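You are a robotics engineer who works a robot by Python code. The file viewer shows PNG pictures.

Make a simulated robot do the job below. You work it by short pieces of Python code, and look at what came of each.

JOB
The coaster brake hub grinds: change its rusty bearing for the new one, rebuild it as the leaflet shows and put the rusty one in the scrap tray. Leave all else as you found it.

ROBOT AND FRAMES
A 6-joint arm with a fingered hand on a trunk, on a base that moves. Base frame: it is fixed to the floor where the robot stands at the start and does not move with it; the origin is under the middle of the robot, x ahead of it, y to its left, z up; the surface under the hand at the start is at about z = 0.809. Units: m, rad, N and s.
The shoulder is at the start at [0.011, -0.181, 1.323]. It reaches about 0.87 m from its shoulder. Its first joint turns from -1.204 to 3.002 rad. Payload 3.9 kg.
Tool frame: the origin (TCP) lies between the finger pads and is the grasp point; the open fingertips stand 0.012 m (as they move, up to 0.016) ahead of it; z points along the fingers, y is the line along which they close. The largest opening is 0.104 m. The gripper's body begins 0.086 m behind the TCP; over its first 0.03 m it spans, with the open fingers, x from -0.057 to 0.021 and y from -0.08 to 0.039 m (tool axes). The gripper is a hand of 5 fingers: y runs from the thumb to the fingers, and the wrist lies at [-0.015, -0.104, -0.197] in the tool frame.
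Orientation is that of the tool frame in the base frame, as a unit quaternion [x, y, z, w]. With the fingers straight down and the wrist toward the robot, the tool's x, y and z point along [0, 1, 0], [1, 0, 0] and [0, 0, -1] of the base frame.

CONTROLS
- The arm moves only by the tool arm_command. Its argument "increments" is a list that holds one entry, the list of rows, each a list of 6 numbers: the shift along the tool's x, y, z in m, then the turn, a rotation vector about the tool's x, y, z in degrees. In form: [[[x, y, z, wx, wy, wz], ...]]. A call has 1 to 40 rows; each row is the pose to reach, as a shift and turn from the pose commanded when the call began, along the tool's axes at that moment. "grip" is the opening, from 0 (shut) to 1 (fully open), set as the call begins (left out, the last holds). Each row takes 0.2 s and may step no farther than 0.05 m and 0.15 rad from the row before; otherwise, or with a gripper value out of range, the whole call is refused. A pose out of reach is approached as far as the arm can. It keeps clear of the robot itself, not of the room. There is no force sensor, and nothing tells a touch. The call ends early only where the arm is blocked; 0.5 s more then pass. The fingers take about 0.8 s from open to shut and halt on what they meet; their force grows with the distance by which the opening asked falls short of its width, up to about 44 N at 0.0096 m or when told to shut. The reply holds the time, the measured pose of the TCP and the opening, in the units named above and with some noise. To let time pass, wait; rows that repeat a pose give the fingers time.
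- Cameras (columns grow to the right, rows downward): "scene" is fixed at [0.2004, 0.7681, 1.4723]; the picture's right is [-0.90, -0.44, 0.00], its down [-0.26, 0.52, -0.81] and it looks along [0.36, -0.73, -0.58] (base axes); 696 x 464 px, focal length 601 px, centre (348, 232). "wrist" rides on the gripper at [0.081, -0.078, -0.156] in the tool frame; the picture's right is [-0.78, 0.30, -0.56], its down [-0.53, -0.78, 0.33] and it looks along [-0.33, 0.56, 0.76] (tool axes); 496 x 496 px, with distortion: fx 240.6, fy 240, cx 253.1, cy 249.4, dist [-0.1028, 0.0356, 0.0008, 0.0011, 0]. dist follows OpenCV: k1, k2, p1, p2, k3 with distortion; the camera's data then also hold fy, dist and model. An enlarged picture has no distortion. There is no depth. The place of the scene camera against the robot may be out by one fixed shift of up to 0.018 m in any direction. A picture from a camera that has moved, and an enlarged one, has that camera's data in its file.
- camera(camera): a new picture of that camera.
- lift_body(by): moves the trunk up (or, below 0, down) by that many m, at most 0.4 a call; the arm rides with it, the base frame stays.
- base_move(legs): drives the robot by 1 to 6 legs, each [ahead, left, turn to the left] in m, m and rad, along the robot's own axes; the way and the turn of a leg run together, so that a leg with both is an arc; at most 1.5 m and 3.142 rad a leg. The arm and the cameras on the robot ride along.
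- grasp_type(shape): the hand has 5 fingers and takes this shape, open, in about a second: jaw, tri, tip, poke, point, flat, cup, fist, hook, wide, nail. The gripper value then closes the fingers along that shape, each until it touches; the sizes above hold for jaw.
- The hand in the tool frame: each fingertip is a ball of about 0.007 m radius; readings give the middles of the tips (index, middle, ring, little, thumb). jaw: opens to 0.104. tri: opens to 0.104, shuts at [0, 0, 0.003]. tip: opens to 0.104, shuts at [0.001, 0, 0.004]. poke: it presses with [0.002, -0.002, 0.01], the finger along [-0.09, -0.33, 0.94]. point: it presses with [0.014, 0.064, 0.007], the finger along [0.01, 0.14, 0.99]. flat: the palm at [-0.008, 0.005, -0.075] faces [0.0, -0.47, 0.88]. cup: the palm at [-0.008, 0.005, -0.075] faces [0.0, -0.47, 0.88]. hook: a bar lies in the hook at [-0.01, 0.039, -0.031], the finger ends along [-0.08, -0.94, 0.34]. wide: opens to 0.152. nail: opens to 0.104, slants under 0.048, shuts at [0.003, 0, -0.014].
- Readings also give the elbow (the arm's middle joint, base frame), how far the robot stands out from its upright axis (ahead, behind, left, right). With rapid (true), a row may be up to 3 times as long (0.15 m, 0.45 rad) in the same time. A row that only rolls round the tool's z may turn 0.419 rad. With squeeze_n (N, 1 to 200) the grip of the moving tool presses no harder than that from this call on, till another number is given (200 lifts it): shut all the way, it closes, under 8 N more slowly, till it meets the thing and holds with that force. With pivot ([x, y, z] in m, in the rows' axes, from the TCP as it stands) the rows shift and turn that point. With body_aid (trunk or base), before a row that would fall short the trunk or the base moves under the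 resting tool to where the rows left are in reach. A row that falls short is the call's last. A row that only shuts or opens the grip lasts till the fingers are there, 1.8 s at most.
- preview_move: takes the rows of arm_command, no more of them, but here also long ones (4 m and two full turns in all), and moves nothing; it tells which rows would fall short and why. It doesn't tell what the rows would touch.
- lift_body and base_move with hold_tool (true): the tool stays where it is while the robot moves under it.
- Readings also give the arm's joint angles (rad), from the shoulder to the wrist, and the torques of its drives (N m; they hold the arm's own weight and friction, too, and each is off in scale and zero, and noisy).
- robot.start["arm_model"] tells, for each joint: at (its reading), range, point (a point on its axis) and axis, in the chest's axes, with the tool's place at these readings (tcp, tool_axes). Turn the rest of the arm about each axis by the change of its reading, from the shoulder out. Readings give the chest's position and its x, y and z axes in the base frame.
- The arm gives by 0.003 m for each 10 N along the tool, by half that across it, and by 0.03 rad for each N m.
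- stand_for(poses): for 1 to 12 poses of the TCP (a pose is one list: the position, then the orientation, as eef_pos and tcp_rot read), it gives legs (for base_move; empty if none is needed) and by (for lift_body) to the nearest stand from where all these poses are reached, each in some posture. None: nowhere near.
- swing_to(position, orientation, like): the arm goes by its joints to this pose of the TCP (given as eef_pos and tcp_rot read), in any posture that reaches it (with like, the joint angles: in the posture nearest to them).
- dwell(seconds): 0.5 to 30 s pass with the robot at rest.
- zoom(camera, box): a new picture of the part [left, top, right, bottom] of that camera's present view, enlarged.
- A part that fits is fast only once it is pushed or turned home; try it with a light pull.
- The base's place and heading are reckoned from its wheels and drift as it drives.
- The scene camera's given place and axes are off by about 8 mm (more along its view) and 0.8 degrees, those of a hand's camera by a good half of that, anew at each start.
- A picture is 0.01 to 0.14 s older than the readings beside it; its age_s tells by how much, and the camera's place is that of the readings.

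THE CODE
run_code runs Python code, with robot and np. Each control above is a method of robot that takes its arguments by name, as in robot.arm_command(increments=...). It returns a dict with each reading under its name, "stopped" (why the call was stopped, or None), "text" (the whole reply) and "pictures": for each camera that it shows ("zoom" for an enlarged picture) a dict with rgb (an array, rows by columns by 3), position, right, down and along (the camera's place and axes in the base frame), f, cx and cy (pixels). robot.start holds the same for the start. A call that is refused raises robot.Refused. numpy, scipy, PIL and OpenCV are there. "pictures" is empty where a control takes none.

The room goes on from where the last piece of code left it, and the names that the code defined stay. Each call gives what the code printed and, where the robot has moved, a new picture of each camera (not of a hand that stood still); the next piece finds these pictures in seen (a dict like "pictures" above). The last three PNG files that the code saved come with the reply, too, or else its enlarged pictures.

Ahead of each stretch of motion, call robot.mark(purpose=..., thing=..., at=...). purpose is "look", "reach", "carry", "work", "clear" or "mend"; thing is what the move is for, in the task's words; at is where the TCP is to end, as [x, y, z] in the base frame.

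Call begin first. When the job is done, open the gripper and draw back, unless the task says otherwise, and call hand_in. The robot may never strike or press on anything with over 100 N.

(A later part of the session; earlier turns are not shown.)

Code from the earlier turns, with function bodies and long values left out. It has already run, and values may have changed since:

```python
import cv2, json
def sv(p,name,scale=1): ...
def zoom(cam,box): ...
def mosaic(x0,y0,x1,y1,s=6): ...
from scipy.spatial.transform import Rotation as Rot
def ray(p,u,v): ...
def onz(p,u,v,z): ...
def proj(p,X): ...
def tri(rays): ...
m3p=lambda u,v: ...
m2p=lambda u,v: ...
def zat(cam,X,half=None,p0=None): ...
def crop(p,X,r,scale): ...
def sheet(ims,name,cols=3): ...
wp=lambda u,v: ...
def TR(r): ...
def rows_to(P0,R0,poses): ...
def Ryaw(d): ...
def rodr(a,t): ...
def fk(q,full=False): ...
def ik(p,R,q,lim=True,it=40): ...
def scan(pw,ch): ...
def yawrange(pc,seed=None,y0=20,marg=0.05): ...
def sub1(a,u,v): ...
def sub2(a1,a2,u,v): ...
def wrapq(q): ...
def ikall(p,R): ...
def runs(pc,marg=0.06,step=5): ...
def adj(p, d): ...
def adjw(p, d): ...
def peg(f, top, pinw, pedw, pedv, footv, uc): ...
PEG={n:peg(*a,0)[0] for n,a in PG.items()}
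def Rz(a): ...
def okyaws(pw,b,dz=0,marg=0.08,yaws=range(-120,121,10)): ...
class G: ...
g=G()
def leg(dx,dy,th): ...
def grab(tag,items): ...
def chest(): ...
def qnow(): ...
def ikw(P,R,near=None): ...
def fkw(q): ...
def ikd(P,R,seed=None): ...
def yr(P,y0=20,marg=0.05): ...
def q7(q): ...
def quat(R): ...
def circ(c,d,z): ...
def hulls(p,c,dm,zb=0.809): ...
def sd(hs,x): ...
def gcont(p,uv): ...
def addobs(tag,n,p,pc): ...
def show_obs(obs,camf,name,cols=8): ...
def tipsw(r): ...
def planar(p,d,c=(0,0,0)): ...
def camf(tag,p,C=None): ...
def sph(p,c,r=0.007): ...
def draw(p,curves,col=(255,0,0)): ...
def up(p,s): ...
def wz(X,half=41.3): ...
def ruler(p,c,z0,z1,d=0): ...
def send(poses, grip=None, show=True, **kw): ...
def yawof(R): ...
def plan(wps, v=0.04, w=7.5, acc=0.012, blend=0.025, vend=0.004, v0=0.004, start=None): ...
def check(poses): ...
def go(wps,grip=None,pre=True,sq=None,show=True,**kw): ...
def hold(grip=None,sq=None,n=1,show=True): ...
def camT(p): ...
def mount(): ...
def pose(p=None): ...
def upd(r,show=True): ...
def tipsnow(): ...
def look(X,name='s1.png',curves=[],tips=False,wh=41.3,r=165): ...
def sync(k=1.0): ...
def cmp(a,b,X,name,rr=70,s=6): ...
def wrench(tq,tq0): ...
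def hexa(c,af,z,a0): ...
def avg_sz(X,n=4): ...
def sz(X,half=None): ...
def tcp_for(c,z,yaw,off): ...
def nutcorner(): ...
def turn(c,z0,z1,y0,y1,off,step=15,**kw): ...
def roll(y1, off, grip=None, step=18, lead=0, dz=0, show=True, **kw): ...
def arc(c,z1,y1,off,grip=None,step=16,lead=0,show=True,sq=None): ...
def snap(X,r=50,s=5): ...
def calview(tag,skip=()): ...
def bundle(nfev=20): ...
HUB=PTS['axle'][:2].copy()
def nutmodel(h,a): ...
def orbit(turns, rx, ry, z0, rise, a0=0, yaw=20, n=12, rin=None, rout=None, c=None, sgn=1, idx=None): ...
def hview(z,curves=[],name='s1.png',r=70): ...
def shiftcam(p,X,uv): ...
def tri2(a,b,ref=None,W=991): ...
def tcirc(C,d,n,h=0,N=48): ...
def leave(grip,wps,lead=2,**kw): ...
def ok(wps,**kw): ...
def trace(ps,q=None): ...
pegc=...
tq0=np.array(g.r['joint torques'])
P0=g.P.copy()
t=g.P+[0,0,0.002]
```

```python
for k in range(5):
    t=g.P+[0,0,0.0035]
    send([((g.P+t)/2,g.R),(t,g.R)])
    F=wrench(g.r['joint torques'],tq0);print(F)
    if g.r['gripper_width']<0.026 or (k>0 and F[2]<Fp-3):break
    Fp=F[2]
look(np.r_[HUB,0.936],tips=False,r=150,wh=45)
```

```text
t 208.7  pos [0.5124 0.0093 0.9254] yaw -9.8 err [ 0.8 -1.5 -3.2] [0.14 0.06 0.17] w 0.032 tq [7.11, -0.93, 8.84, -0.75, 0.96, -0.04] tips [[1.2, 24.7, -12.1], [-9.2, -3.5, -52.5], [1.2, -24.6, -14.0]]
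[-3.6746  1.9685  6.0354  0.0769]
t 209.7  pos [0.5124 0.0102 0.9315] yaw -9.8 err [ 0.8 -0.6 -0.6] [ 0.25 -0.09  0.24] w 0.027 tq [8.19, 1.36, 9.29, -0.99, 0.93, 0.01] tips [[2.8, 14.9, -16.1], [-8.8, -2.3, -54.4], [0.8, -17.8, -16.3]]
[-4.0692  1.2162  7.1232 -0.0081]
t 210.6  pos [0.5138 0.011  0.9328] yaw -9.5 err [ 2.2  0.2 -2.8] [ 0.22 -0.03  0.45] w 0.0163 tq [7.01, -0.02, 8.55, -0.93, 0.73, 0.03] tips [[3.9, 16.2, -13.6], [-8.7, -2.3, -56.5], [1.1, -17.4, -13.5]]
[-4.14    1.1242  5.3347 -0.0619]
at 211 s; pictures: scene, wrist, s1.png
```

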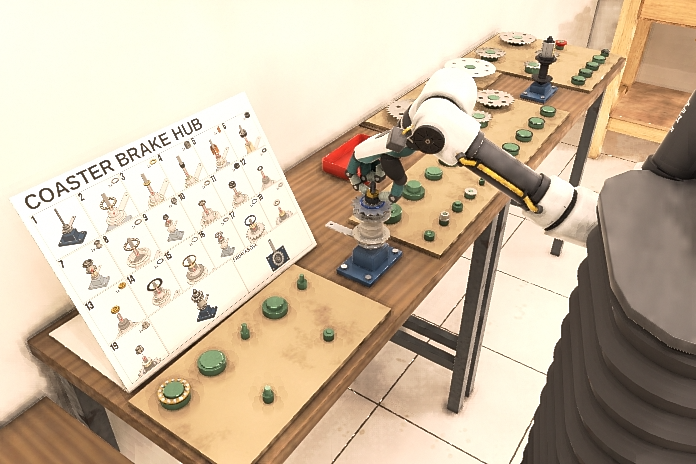

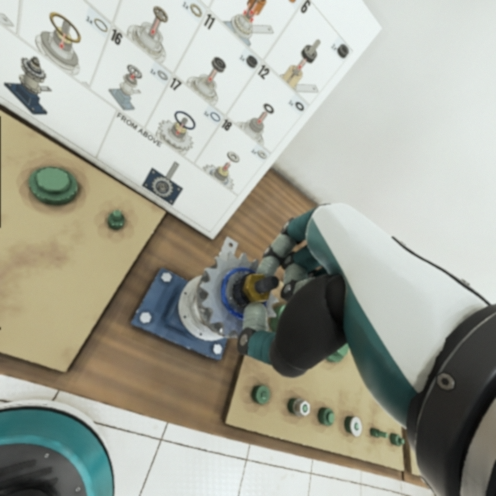

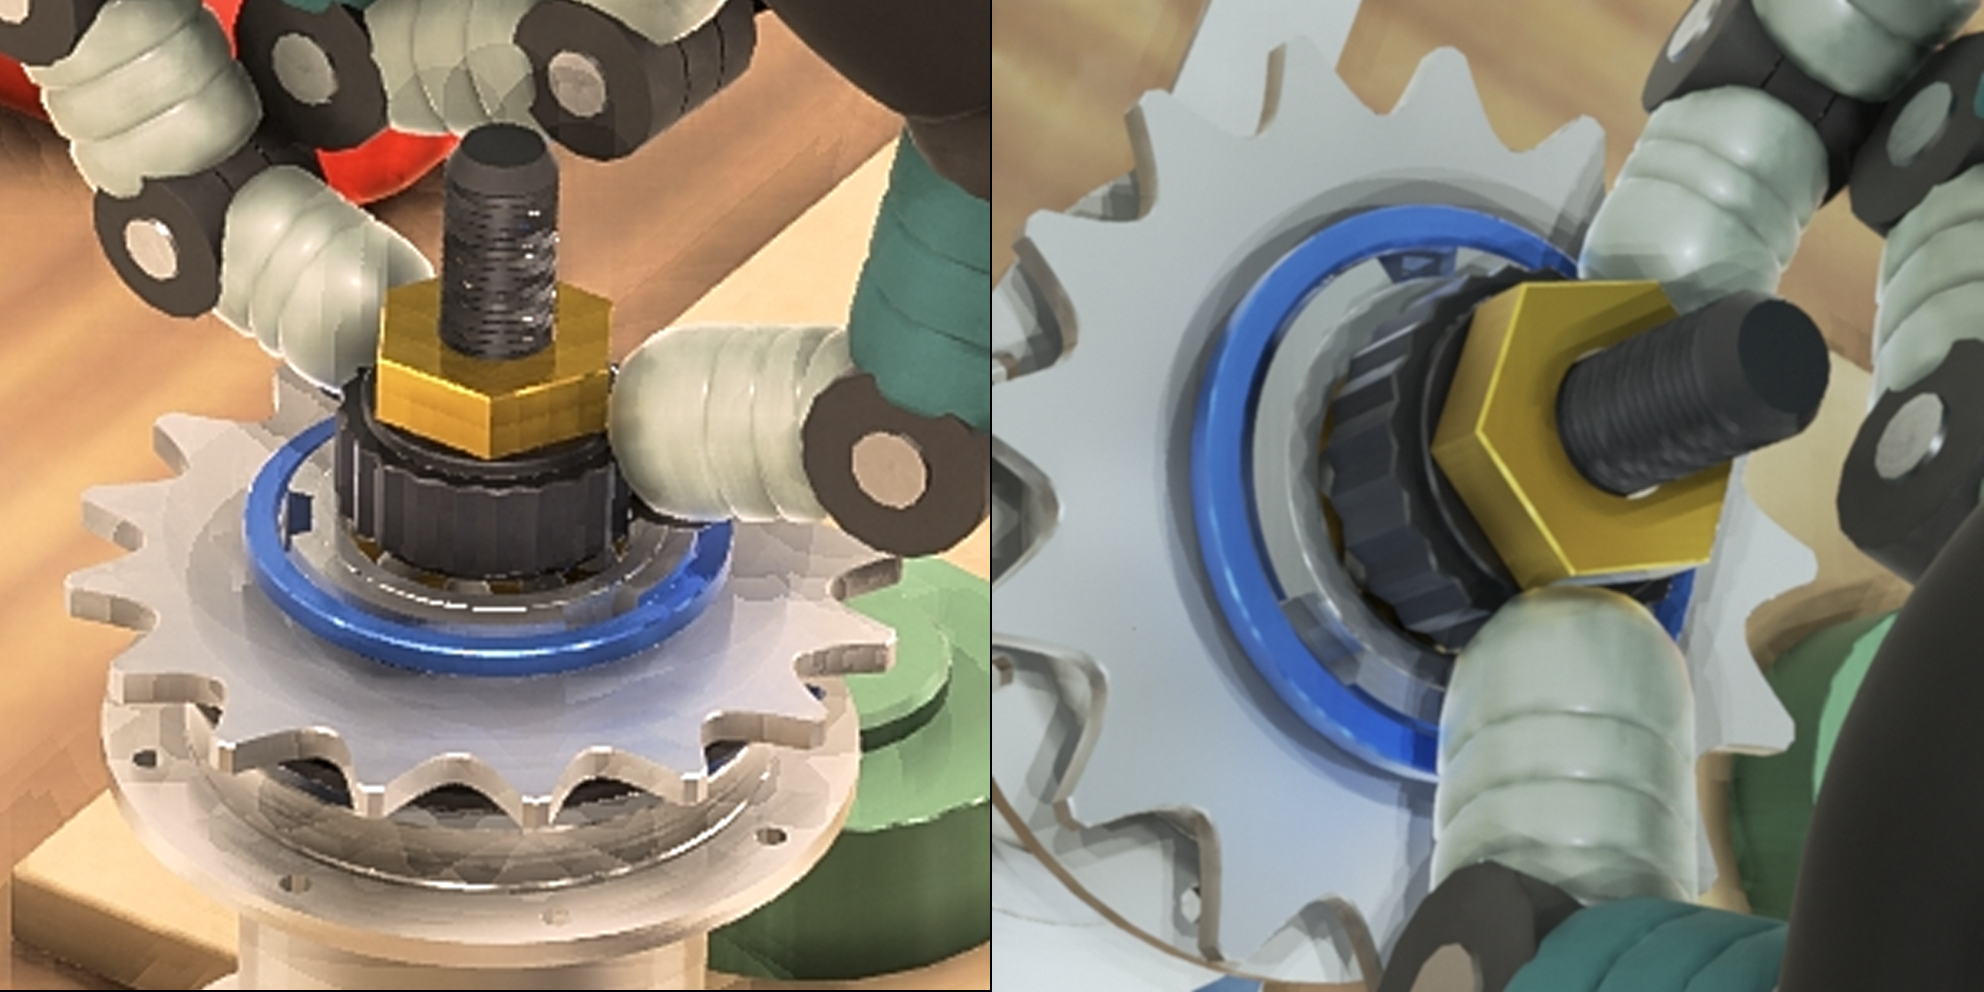

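```python
t=P0+g.R@[-0.0003,0.0003,0];t[2]=0.9232
robot.mark(purpose='reach',thing='snap ring',at=t.tolist())
send([(g.P-[0,0,0.002],g.R)]*2,grip=0.40,show=False)
go([(*t,-10,0.006)],pre=False,vend=0.002)
look(np.r_[HUB,0.935],tips=False,r=150,wh=45,curves=[circ(HUB,0.041,0.9297)])
```

```text
t 212.3  pos [0.5111 0.0111 0.9235] yaw -9.8 err [ 0.2 -0.2  0.3] [ 0.26 -0.07  0.19] w 0.0423 tq [5.53, -1.06, 6.36, -0.62, 0.78, -0.03] tips [[0.4, 28.4, -14.5], [-9.7, -4.1, -48.0], [1.8, -28.9, -15.3]]
at 212 s; pictures: scene, wrist, s1.png
```

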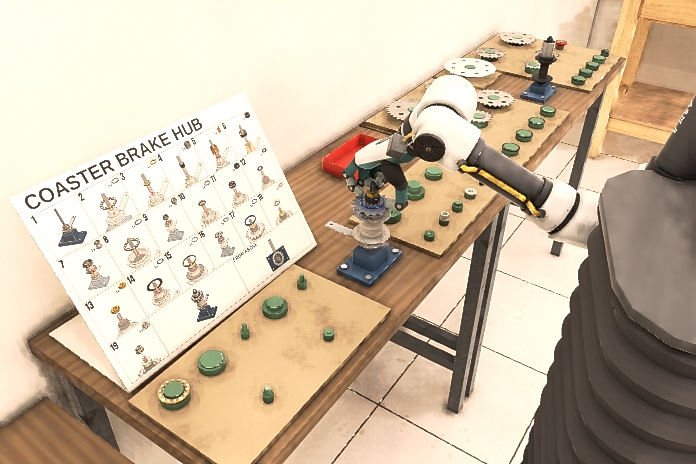

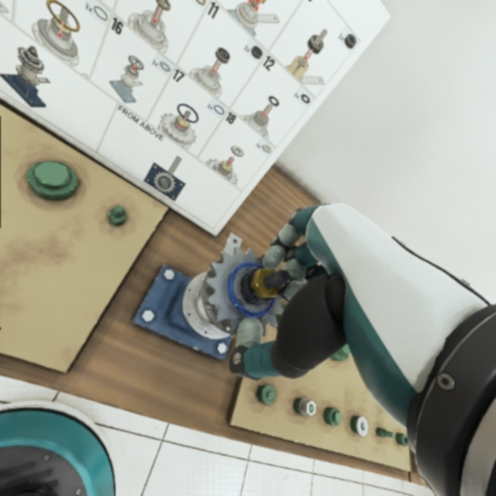

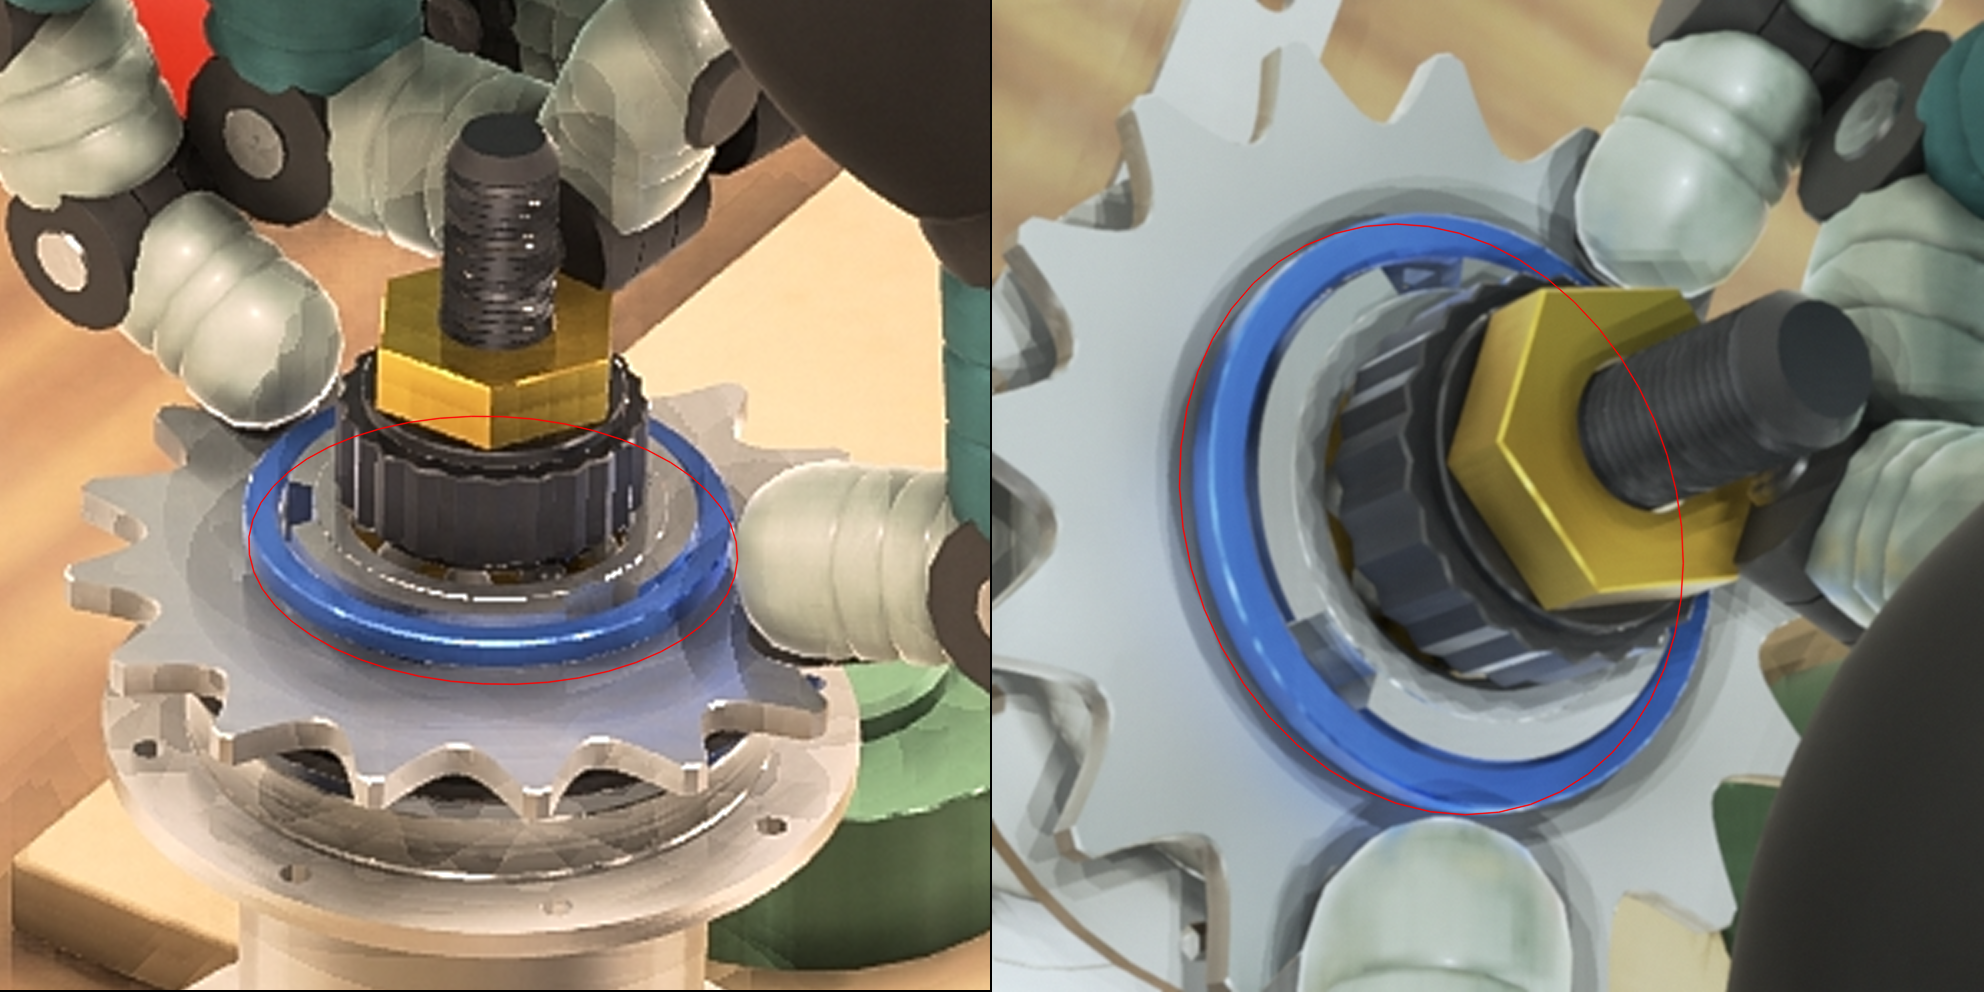

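```python
t=g.P.copy();t[2]=0.9222
send([(t,g.R)],show=False)
hold(0,8)
look(np.r_[HUB,0.935],tips=False,r=150,wh=45,name='s1.png')
robot.mark(purpose='carry',thing='snap ring',at=[float(PEG['R3'][0]),float(PEG['R3'][1]),0.815])
go([(t[0],t[1],0.9295,-10,0.002)],v0=0.001,vend=0.002,pre=False)
print(wrench(g.r['joint torques'],tq0))
look(np.r_[HUB,0.935],tips=False,r=150,wh=45,name='s2.png')
```

```text
t 213.8  pos [0.5112 0.0115 0.9233] yaw -9.8 err [0.3 0.2 1.1] [ 0.31 -0.03  0.15] w 0.0352 tq [5.86, -1.62, 5.63, -0.29, 0.37, -0.15] tips [[1.4, 23.6, -14.3], [-9.2, -3.9, -52.0], [2.1, -25.5, -15.7]]
t 215.1  pos [0.511  0.0112 0.9299] yaw -9.8 err [ 0.2 -0.1  0.4] [0.36 0.02 0.21] w 0.0335 tq [6.78, -0.58, 7.27, -0.59, 0.92, -0.03] tips [[1.4, 23.6, -14.3], [-9.1, -2.6, -56.4], [0.6, -24.9, -15.8]]
[-1.4329  1.3392  1.8539  0.0412]
at 215 s; pictures: scene, wrist, s1.png, s2.png
```

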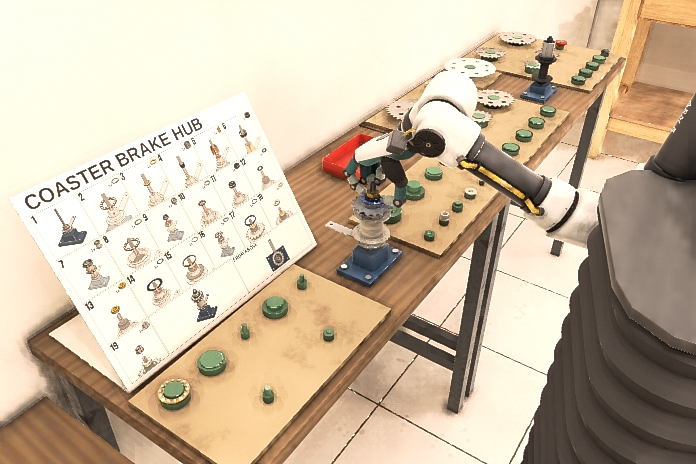

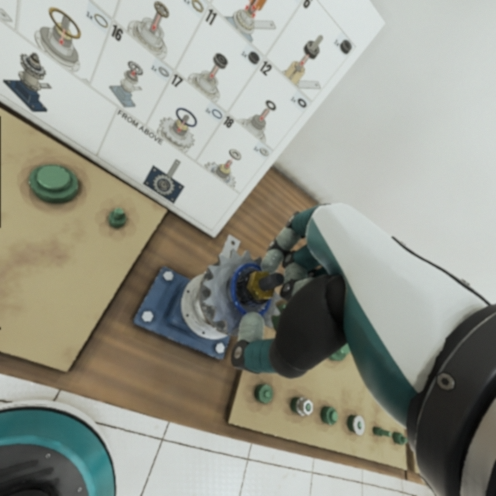

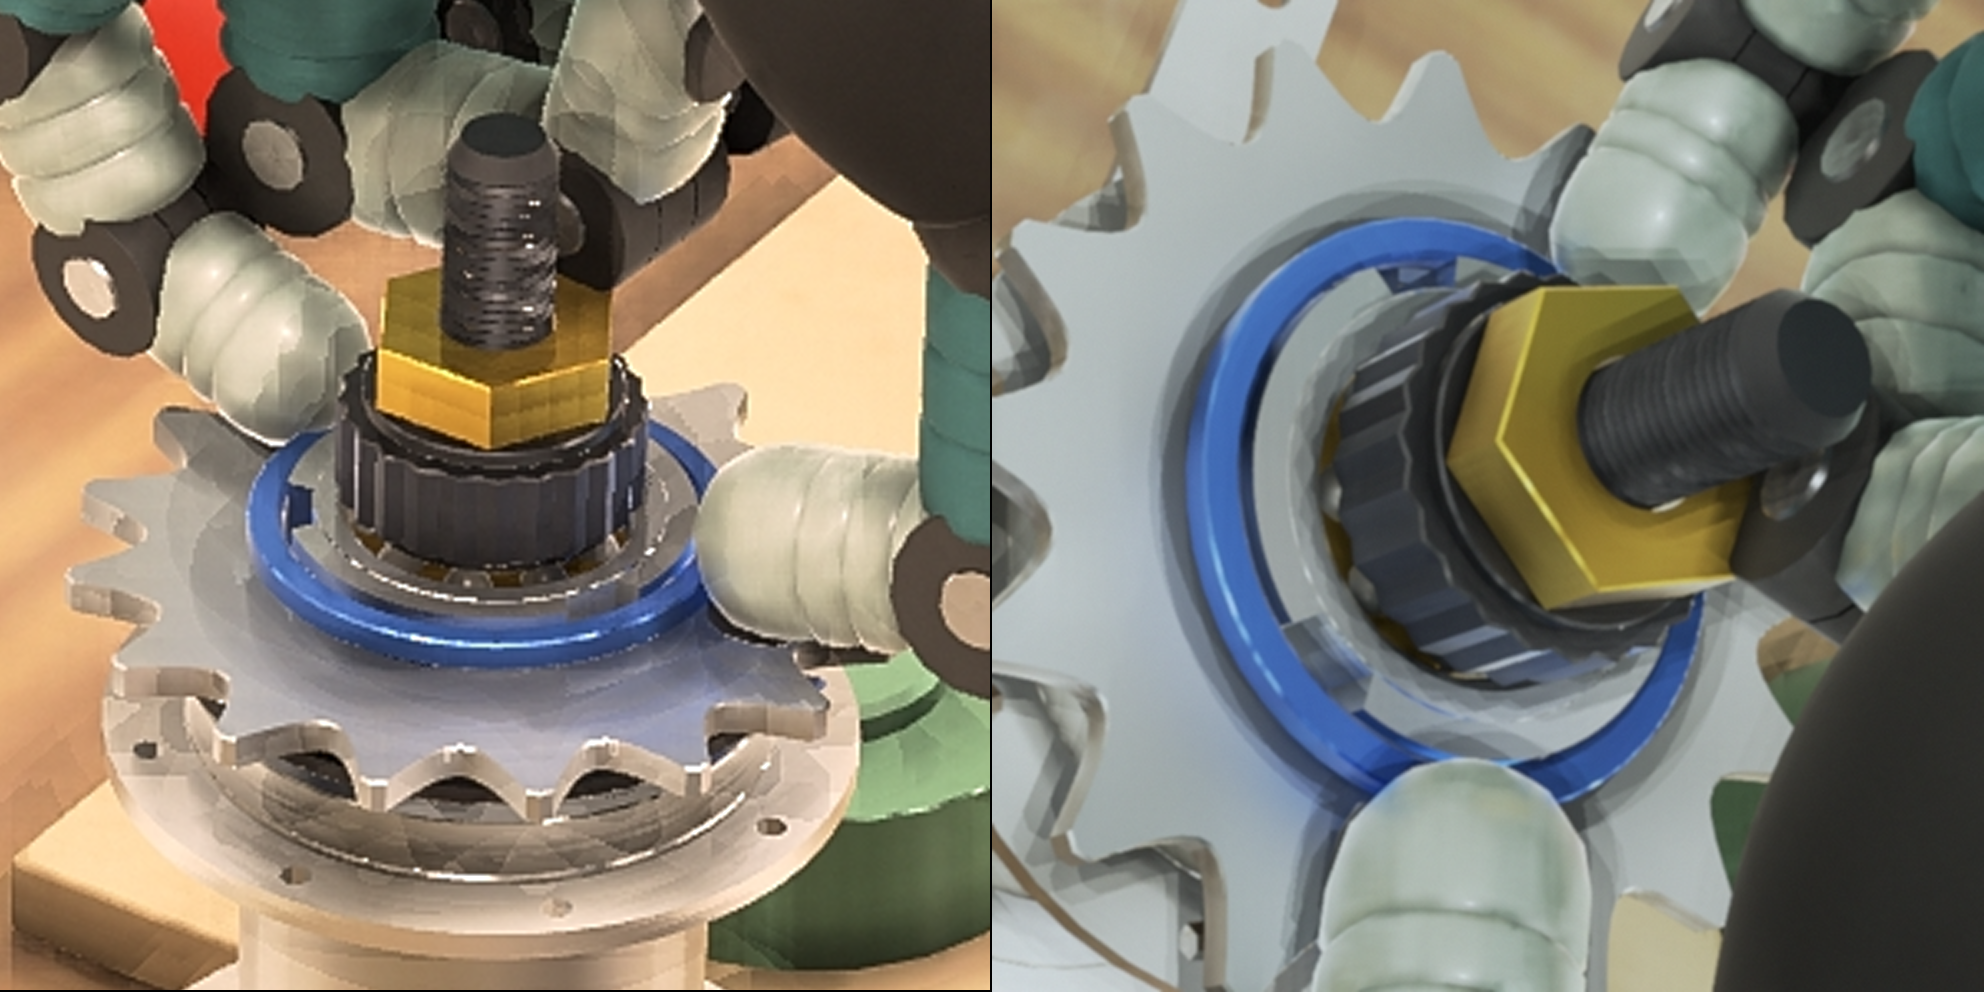

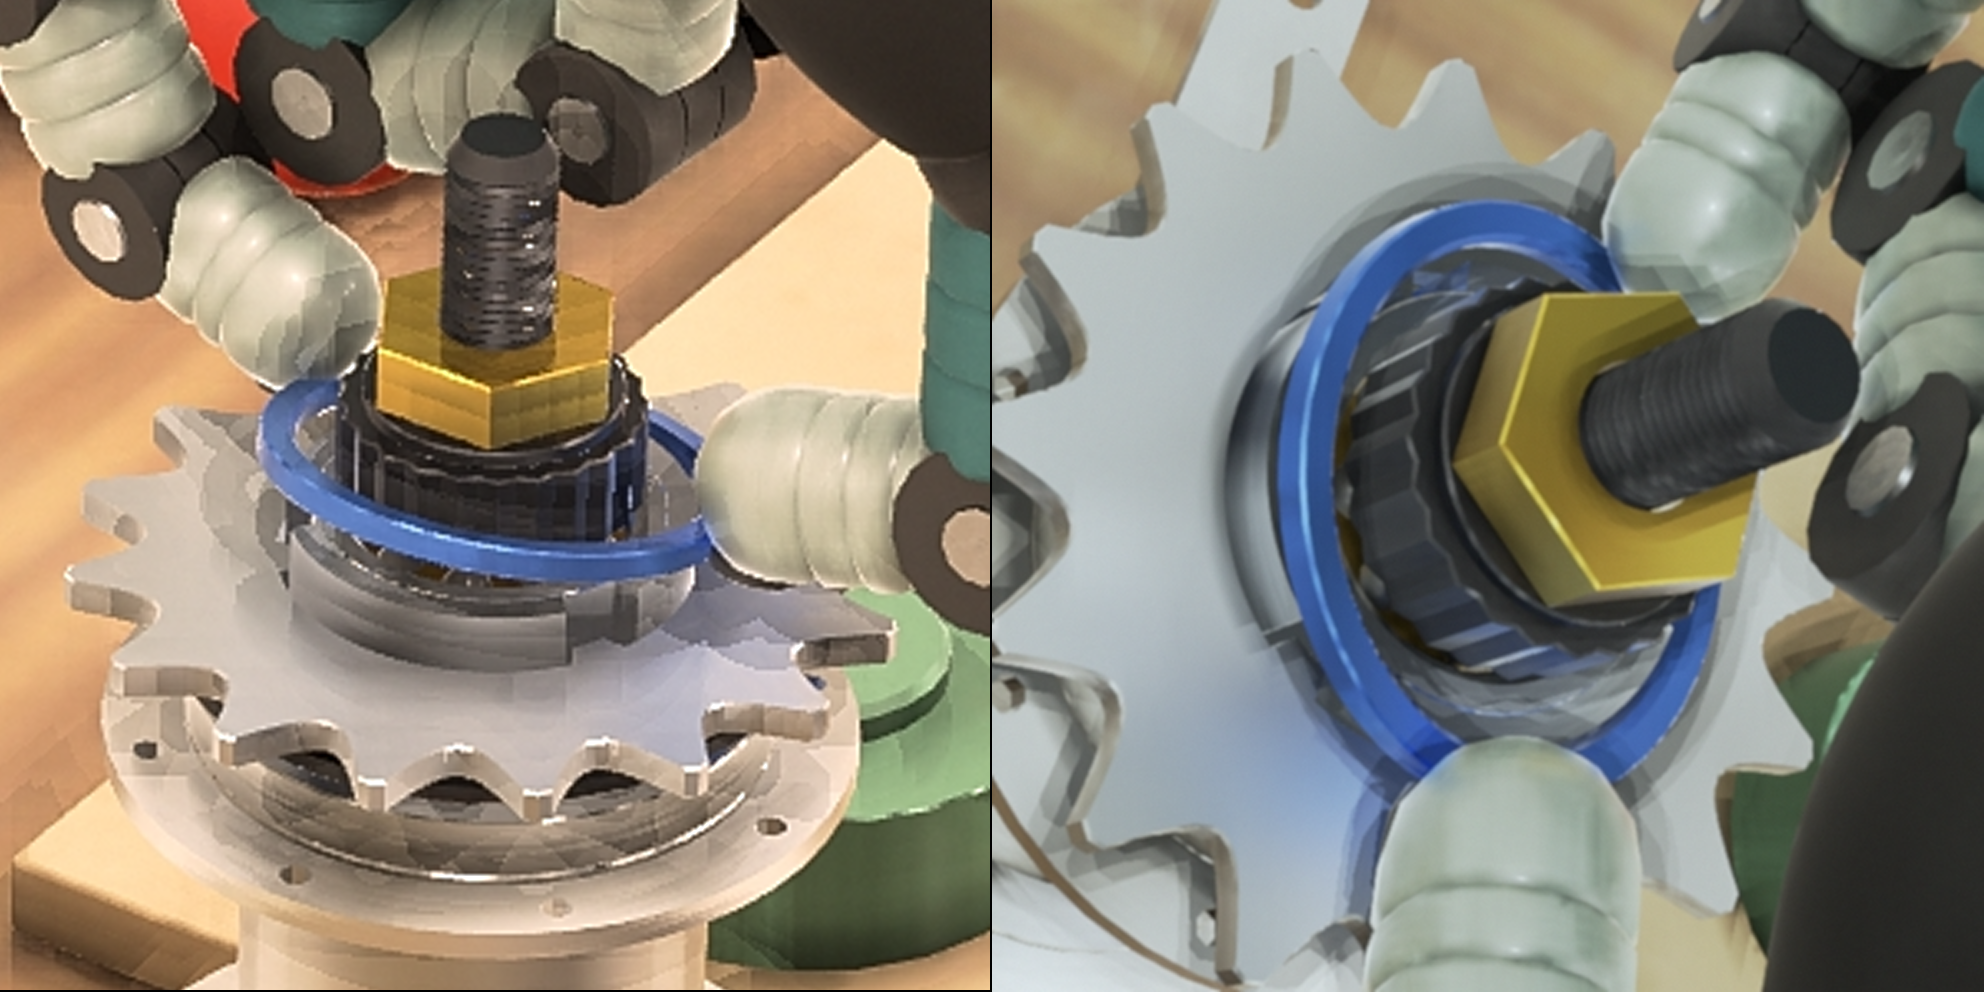

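```python
t=g.P+g.R@[-0.001,0,0]
go([(t[0],t[1],0.932,-10,0.002),(t[0],t[1],0.947,-10,0.005)],v0=0.001,vend=0.002,pre=False,blend=0.002)
look(np.r_[HUB,0.95],tips=False,r=150,wh=45,name='s2.png')
```

```text
t 216.5  pos [0.5112 0.0104 0.9471] yaw -9.8 err [0.5 0.1 0.1] [0.22 0.03 0.25] w 0.0332 tq [7.29, 1.27, 7.29, -0.77, 0.76, -0.07] tips [[1.4, 23.6, -14.3], [-9.2, -4.3, -55.5], [1.1, -25.3, -15.2]]
at 217 s; pictures: scene, wrist, s2.png
```

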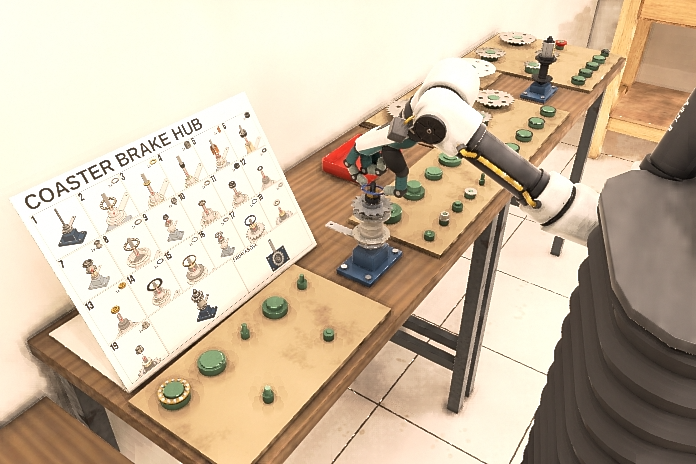

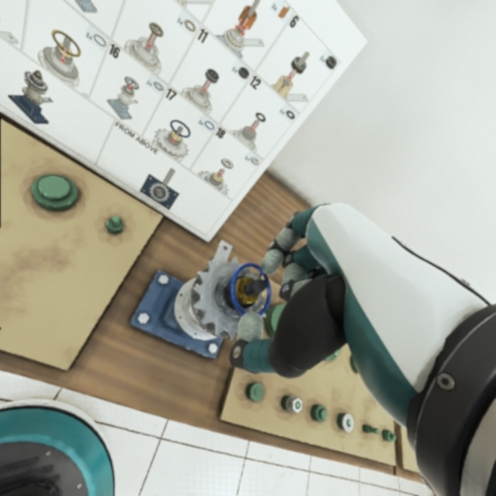

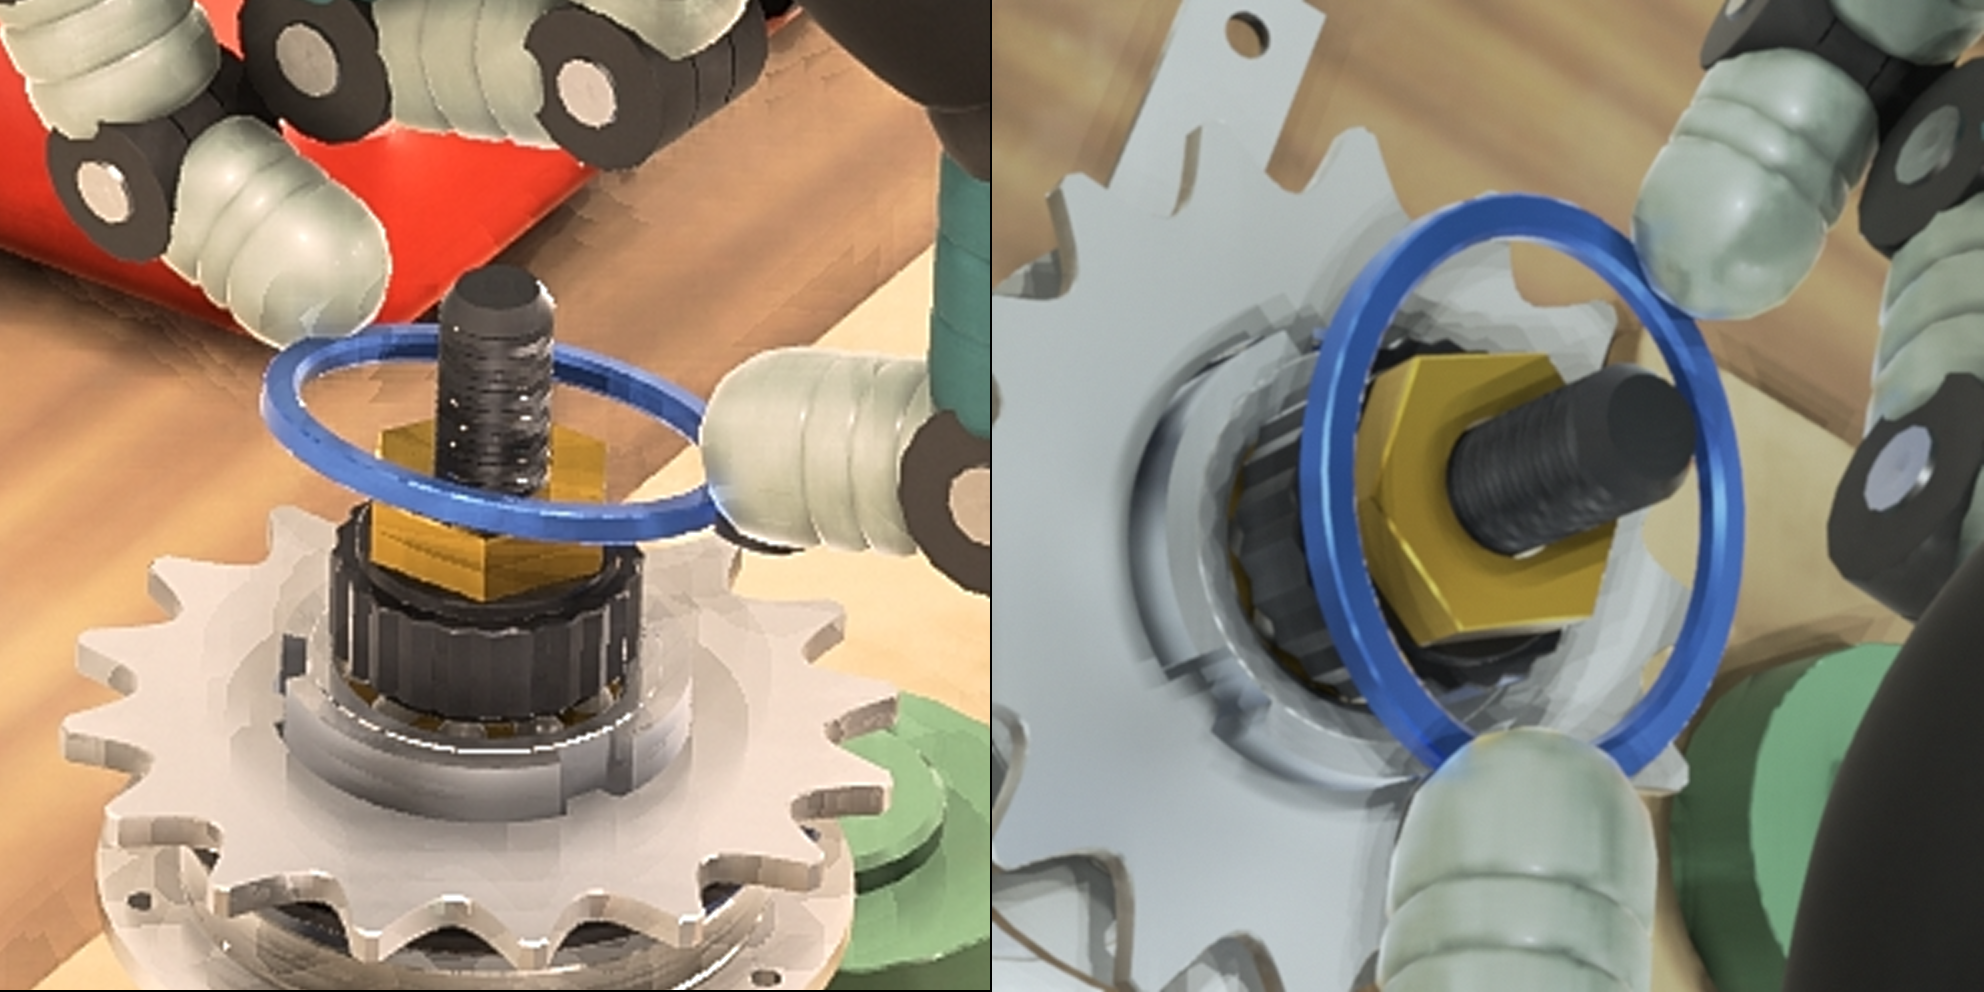

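```python
from scipy.optimize import least_squares
from scipy.spatial import cKDTree
def fitring(views,masks,C0,d,n0=(0,0,1),wts=(1,1),show='s1.png',extra=[]):
    pts=[]
    for m in masks:
        y,x=np.nonzero(m);k=np.random.RandomState(0).choice(len(x),min(600,len(x)),replace=False);pts.append(np.c_[x[k],y[k]]+0.5)
    def mdl(x):
        n=np.array([x[3],x[4],1.]);return x[:3],n/np.linalg.norm(n)
    def res(x):
        C,n=mdl(x);c=tcirc(C,d,n,N=720);o=[]
        for p,q,w in zip(views,pts,wts):
            u=proj(p,c);s=p['f']/((C-p['position'])@np.array(p['along']))/1e3
            dd,i=cKDTree(u).query(q);o.append(w*dd/s)
        return np.concatenate(o)
    s=least_squares(res,np.r_[C0,n0[0]/n0[2],n0[1]/n0[2]],x_scale=[1e-3]*3+[0.05]*2,diff_step=None,loss='soft_l1',f_scale=1.5,jac='3-point',max_nfev=60)
    C,n=mdl(s.x)
    if show:sheet([draw(p,[tcirc(C,d,n)]+extra,(255,255,0)) for p in views],show)
    return C,n,np.sqrt((s.fun**2).mean())
def bluemask(p):
    a=p['rgb'].astype(int);m=((a[...,2]-a[...,0])>55).astype(np.uint8)
    return cv2.morphologyEx(m,cv2.MORPH_OPEN,np.ones((7,7),np.uint8))
C,n,e=fitring(g.views,[bluemask(p) for p in g.views],np.r_[HUB,0.955],0.038,np.array([0,0,1.])-0.2*g.R[:,0])
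print(C,n,e,'tool',g.R.T@(C-g.P)*1e3,g.R.T@n)
```

```text
[0.5114 0.0167 0.9562] [-0.0601 -0.2283  0.9717] 0.8323913900795229 tool [ 6.404  -0.4632 -9.2283] [-0.2352 -0.0195 -0.9717]
at 217 s; pictures: s1.png
```

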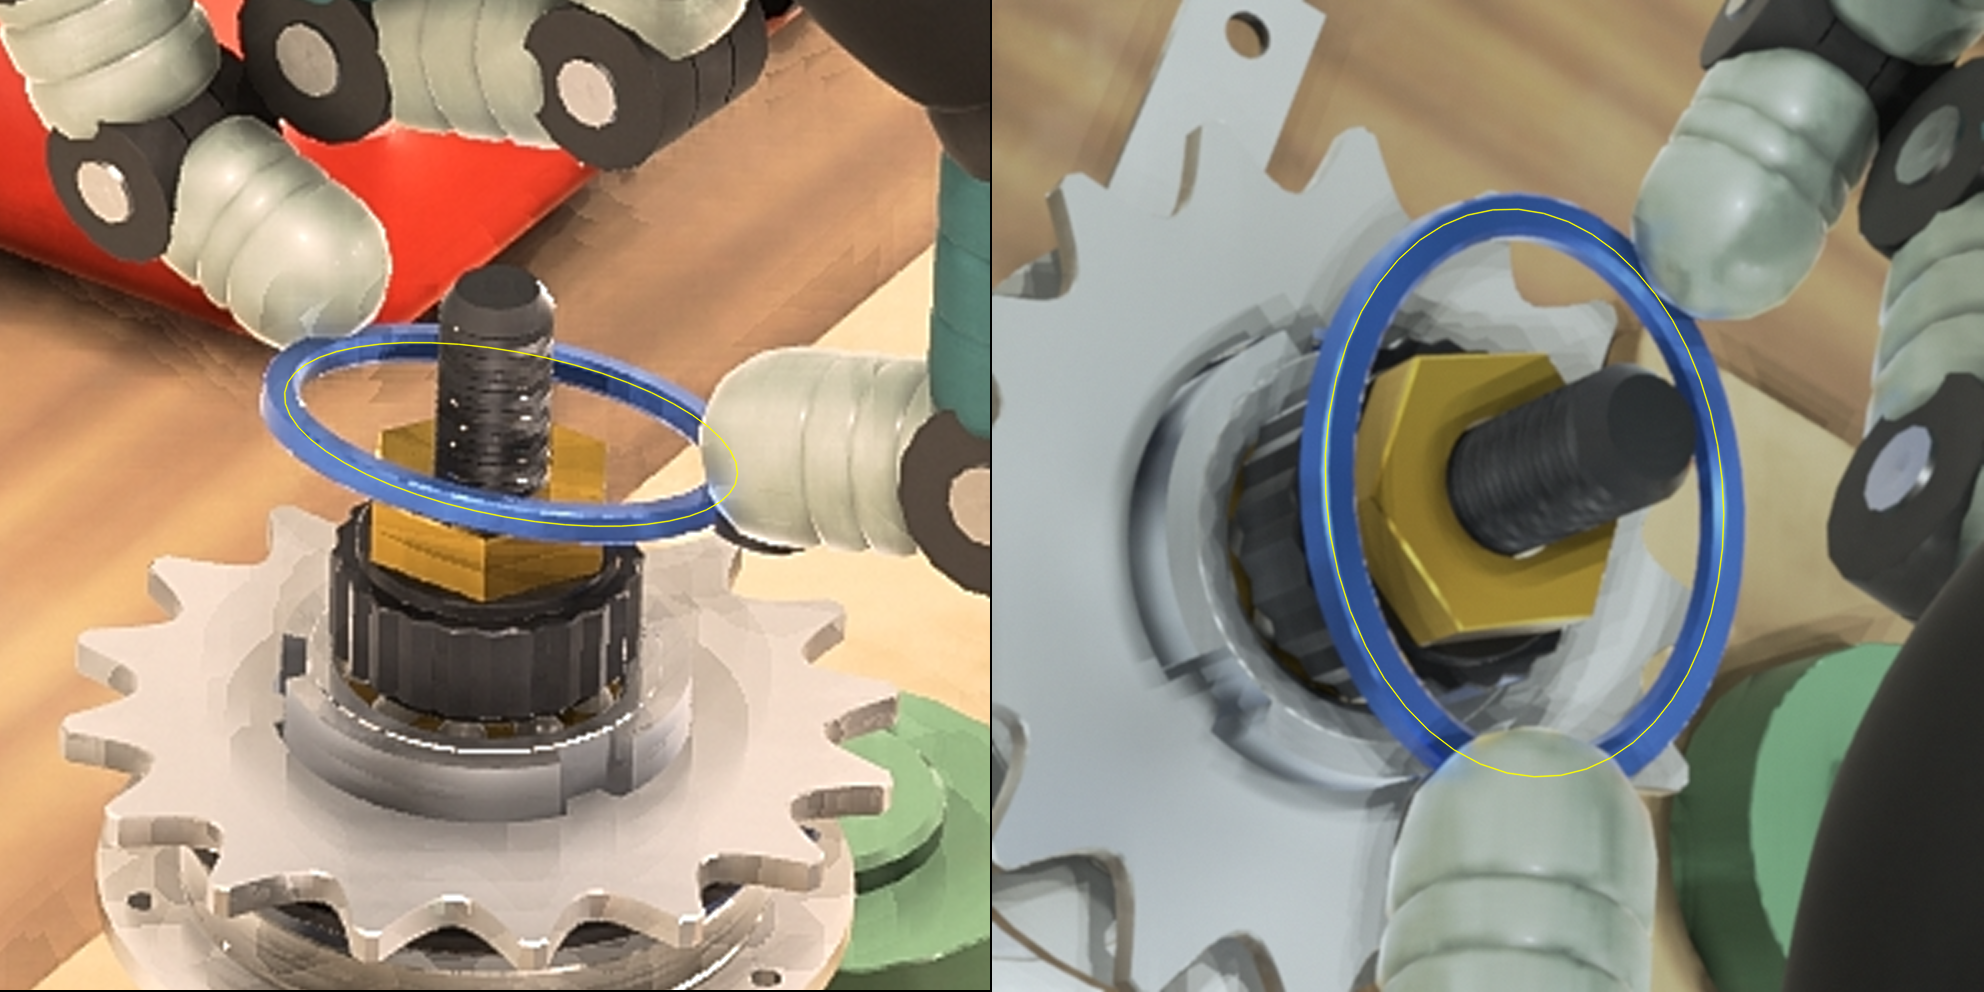

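```python
def tiltof(R):return Rot.from_matrix(Ryaw(yawof(R)).T@R).as_rotvec()
def level_rv(nt):
    # turn in tool axes that brings the held normal nt (tool axes, pointing up) to vertical
    nt=np.array(nt,float)/np.linalg.norm(nt);up_=np.array([0,0,-1.]);ax=np.cross(nt,up_);s=np.linalg.norm(ax)
    return ax/s*np.arcsin(s) if s>1e-6 else np.zeros(3)
def plan2(wps,Ct=(0,0,0),rv=(0,0,0),span=(0.2,0.8),**kw):
    Ct=np.array(Ct,float);rv0=tiltof(g.R);rv=np.array(rv,float)
    ps=plan(wps,start=np.r_[g.P+g.R@Ct,yawof(g.R)],**kw);o=[];n=len(ps)
    for i,(P,R) in enumerate(ps):
        s=np.clip(((i+1)/n-span[0])/(span[1]-span[0]),0,1);s=s*s*(3-2*s)
        Rt=R@Rot.from_rotvec(rv0+(rv-rv0)*s).as_matrix();o.append((P-Rt@Ct,Rt))
    return o
def go2(wps,Ct=(0,0,0),rv=(0,0,0),span=(0.2,0.8),grip=None,sq=None,lead=0,show=True,**kw):
    ps=plan2(wps,Ct,rv,span,**kw);c=check(ps)
    if c and 'row' in str(c)[:6]:print('PREVIEW',c,trace(ps)[:3]);raise RuntimeError('short')
    return send([(g.P,g.R)]*lead+ps,grip,show,**({'squeeze_n':sq} if sq else {}))
Ct=g.R.T@(C-g.P);rv=level_rv(g.R.T@n);print(np.degrees(rv))
c=np.array(PEG['R3'][:2])
wps=[(C[0],C[1],0.997,-10,0.012),(0.515,-0.07,0.99,-10),(c[0],c[1],0.87,-10),(c[0],c[1],0.830,-10,0.015)]
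ps=plan2(wps,Ct,rv);print(trace(ps)[:3],ps[-1][1]@g.R.T@n)
go2(wps,Ct,rv)
look(np.r_[c,0.826],r=150,wh=45,curves=pegc('R3'))
```

```text
[  1.1287 -13.6054   0.    ]
(np.float64(9.355248554422889e-05), np.float64(0.15200795851498783), np.float64(0.840485372656748)) [0. 0. 1.]
t 220.5  pos [ 0.512  -0.3209  0.8224] yaw -10.1 err [-0.7 -1.4 -0.1] [ 0.35 -0.19  0.03] w 0.0324 tq [4.43, 18.69, 5.14, -1.15, 0.63, -0.03] tips [[1.5, 22.9, -13.3], [-9.2, -4.3, -55.5], [2.5, -25.0, -14.0]]
at 220 s; pictures: scene, wrist, s1.png
```

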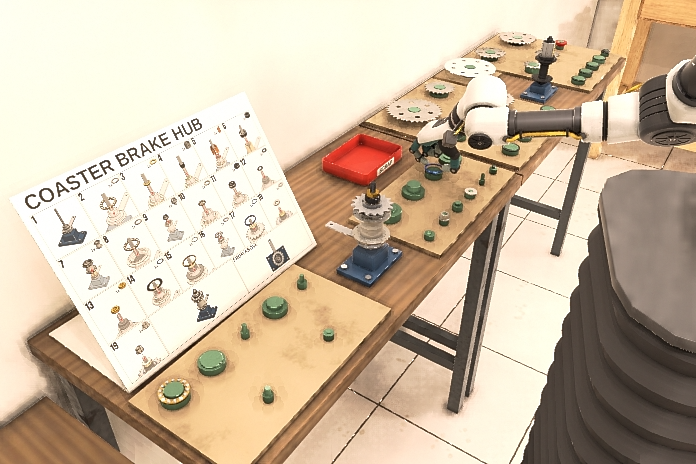

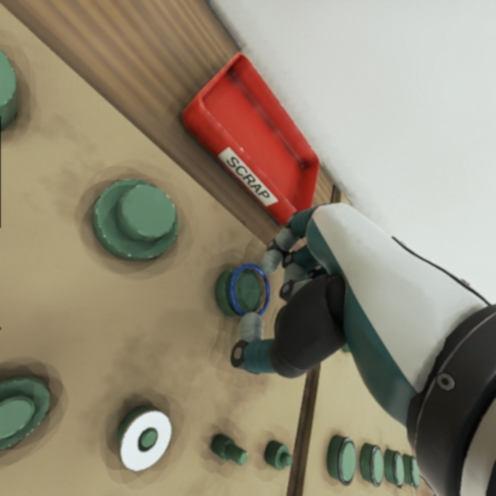

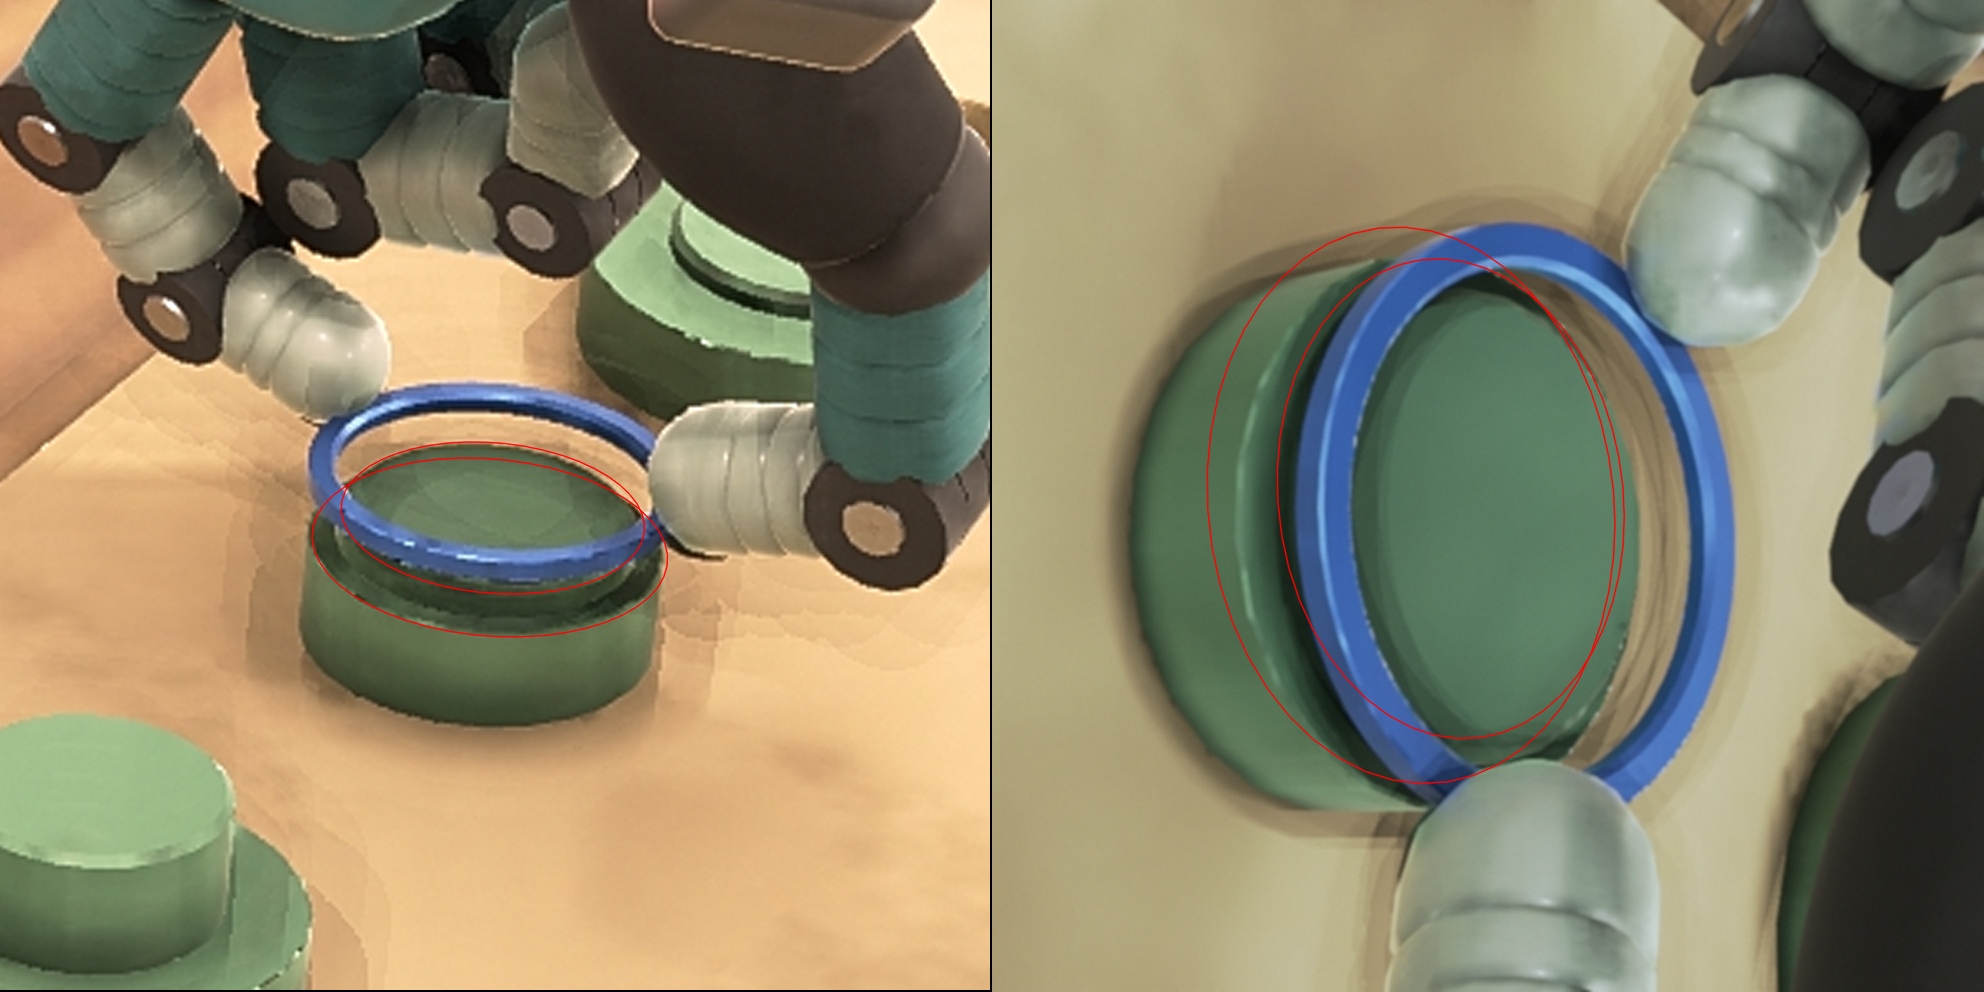

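```python
def shifted(X,dS,dW):
    o=[]
    for p,d in zip(g.views,(dS,dW)):
        q,e=shiftcam(p,np.array(X),proj(p,X)[0]+np.array(d));o.append(q)
    return o
V=shifted(np.r_[c,0.8195],(-5,-4),(24,29))
C,n,e=fitring(V,[bluemask(p) for p in V],np.r_[c,0.83],0.0378,extra=pegc('R3')+[circ(c,0.0387,0.8087)])
print(C,n,e,(C[:2]-c)*1e3,'tool',g.R.T@(C-g.P)*1e3)
```

```text
[ 0.5135 -0.3111  0.828 ] [ 0.0065 -0.0099  0.9999] 0.8149382656754453 [-0.4157  0.0833] tool [ 6.8953 -0.8471 -7.2363]
at 220 s; pictures: s1.png
```

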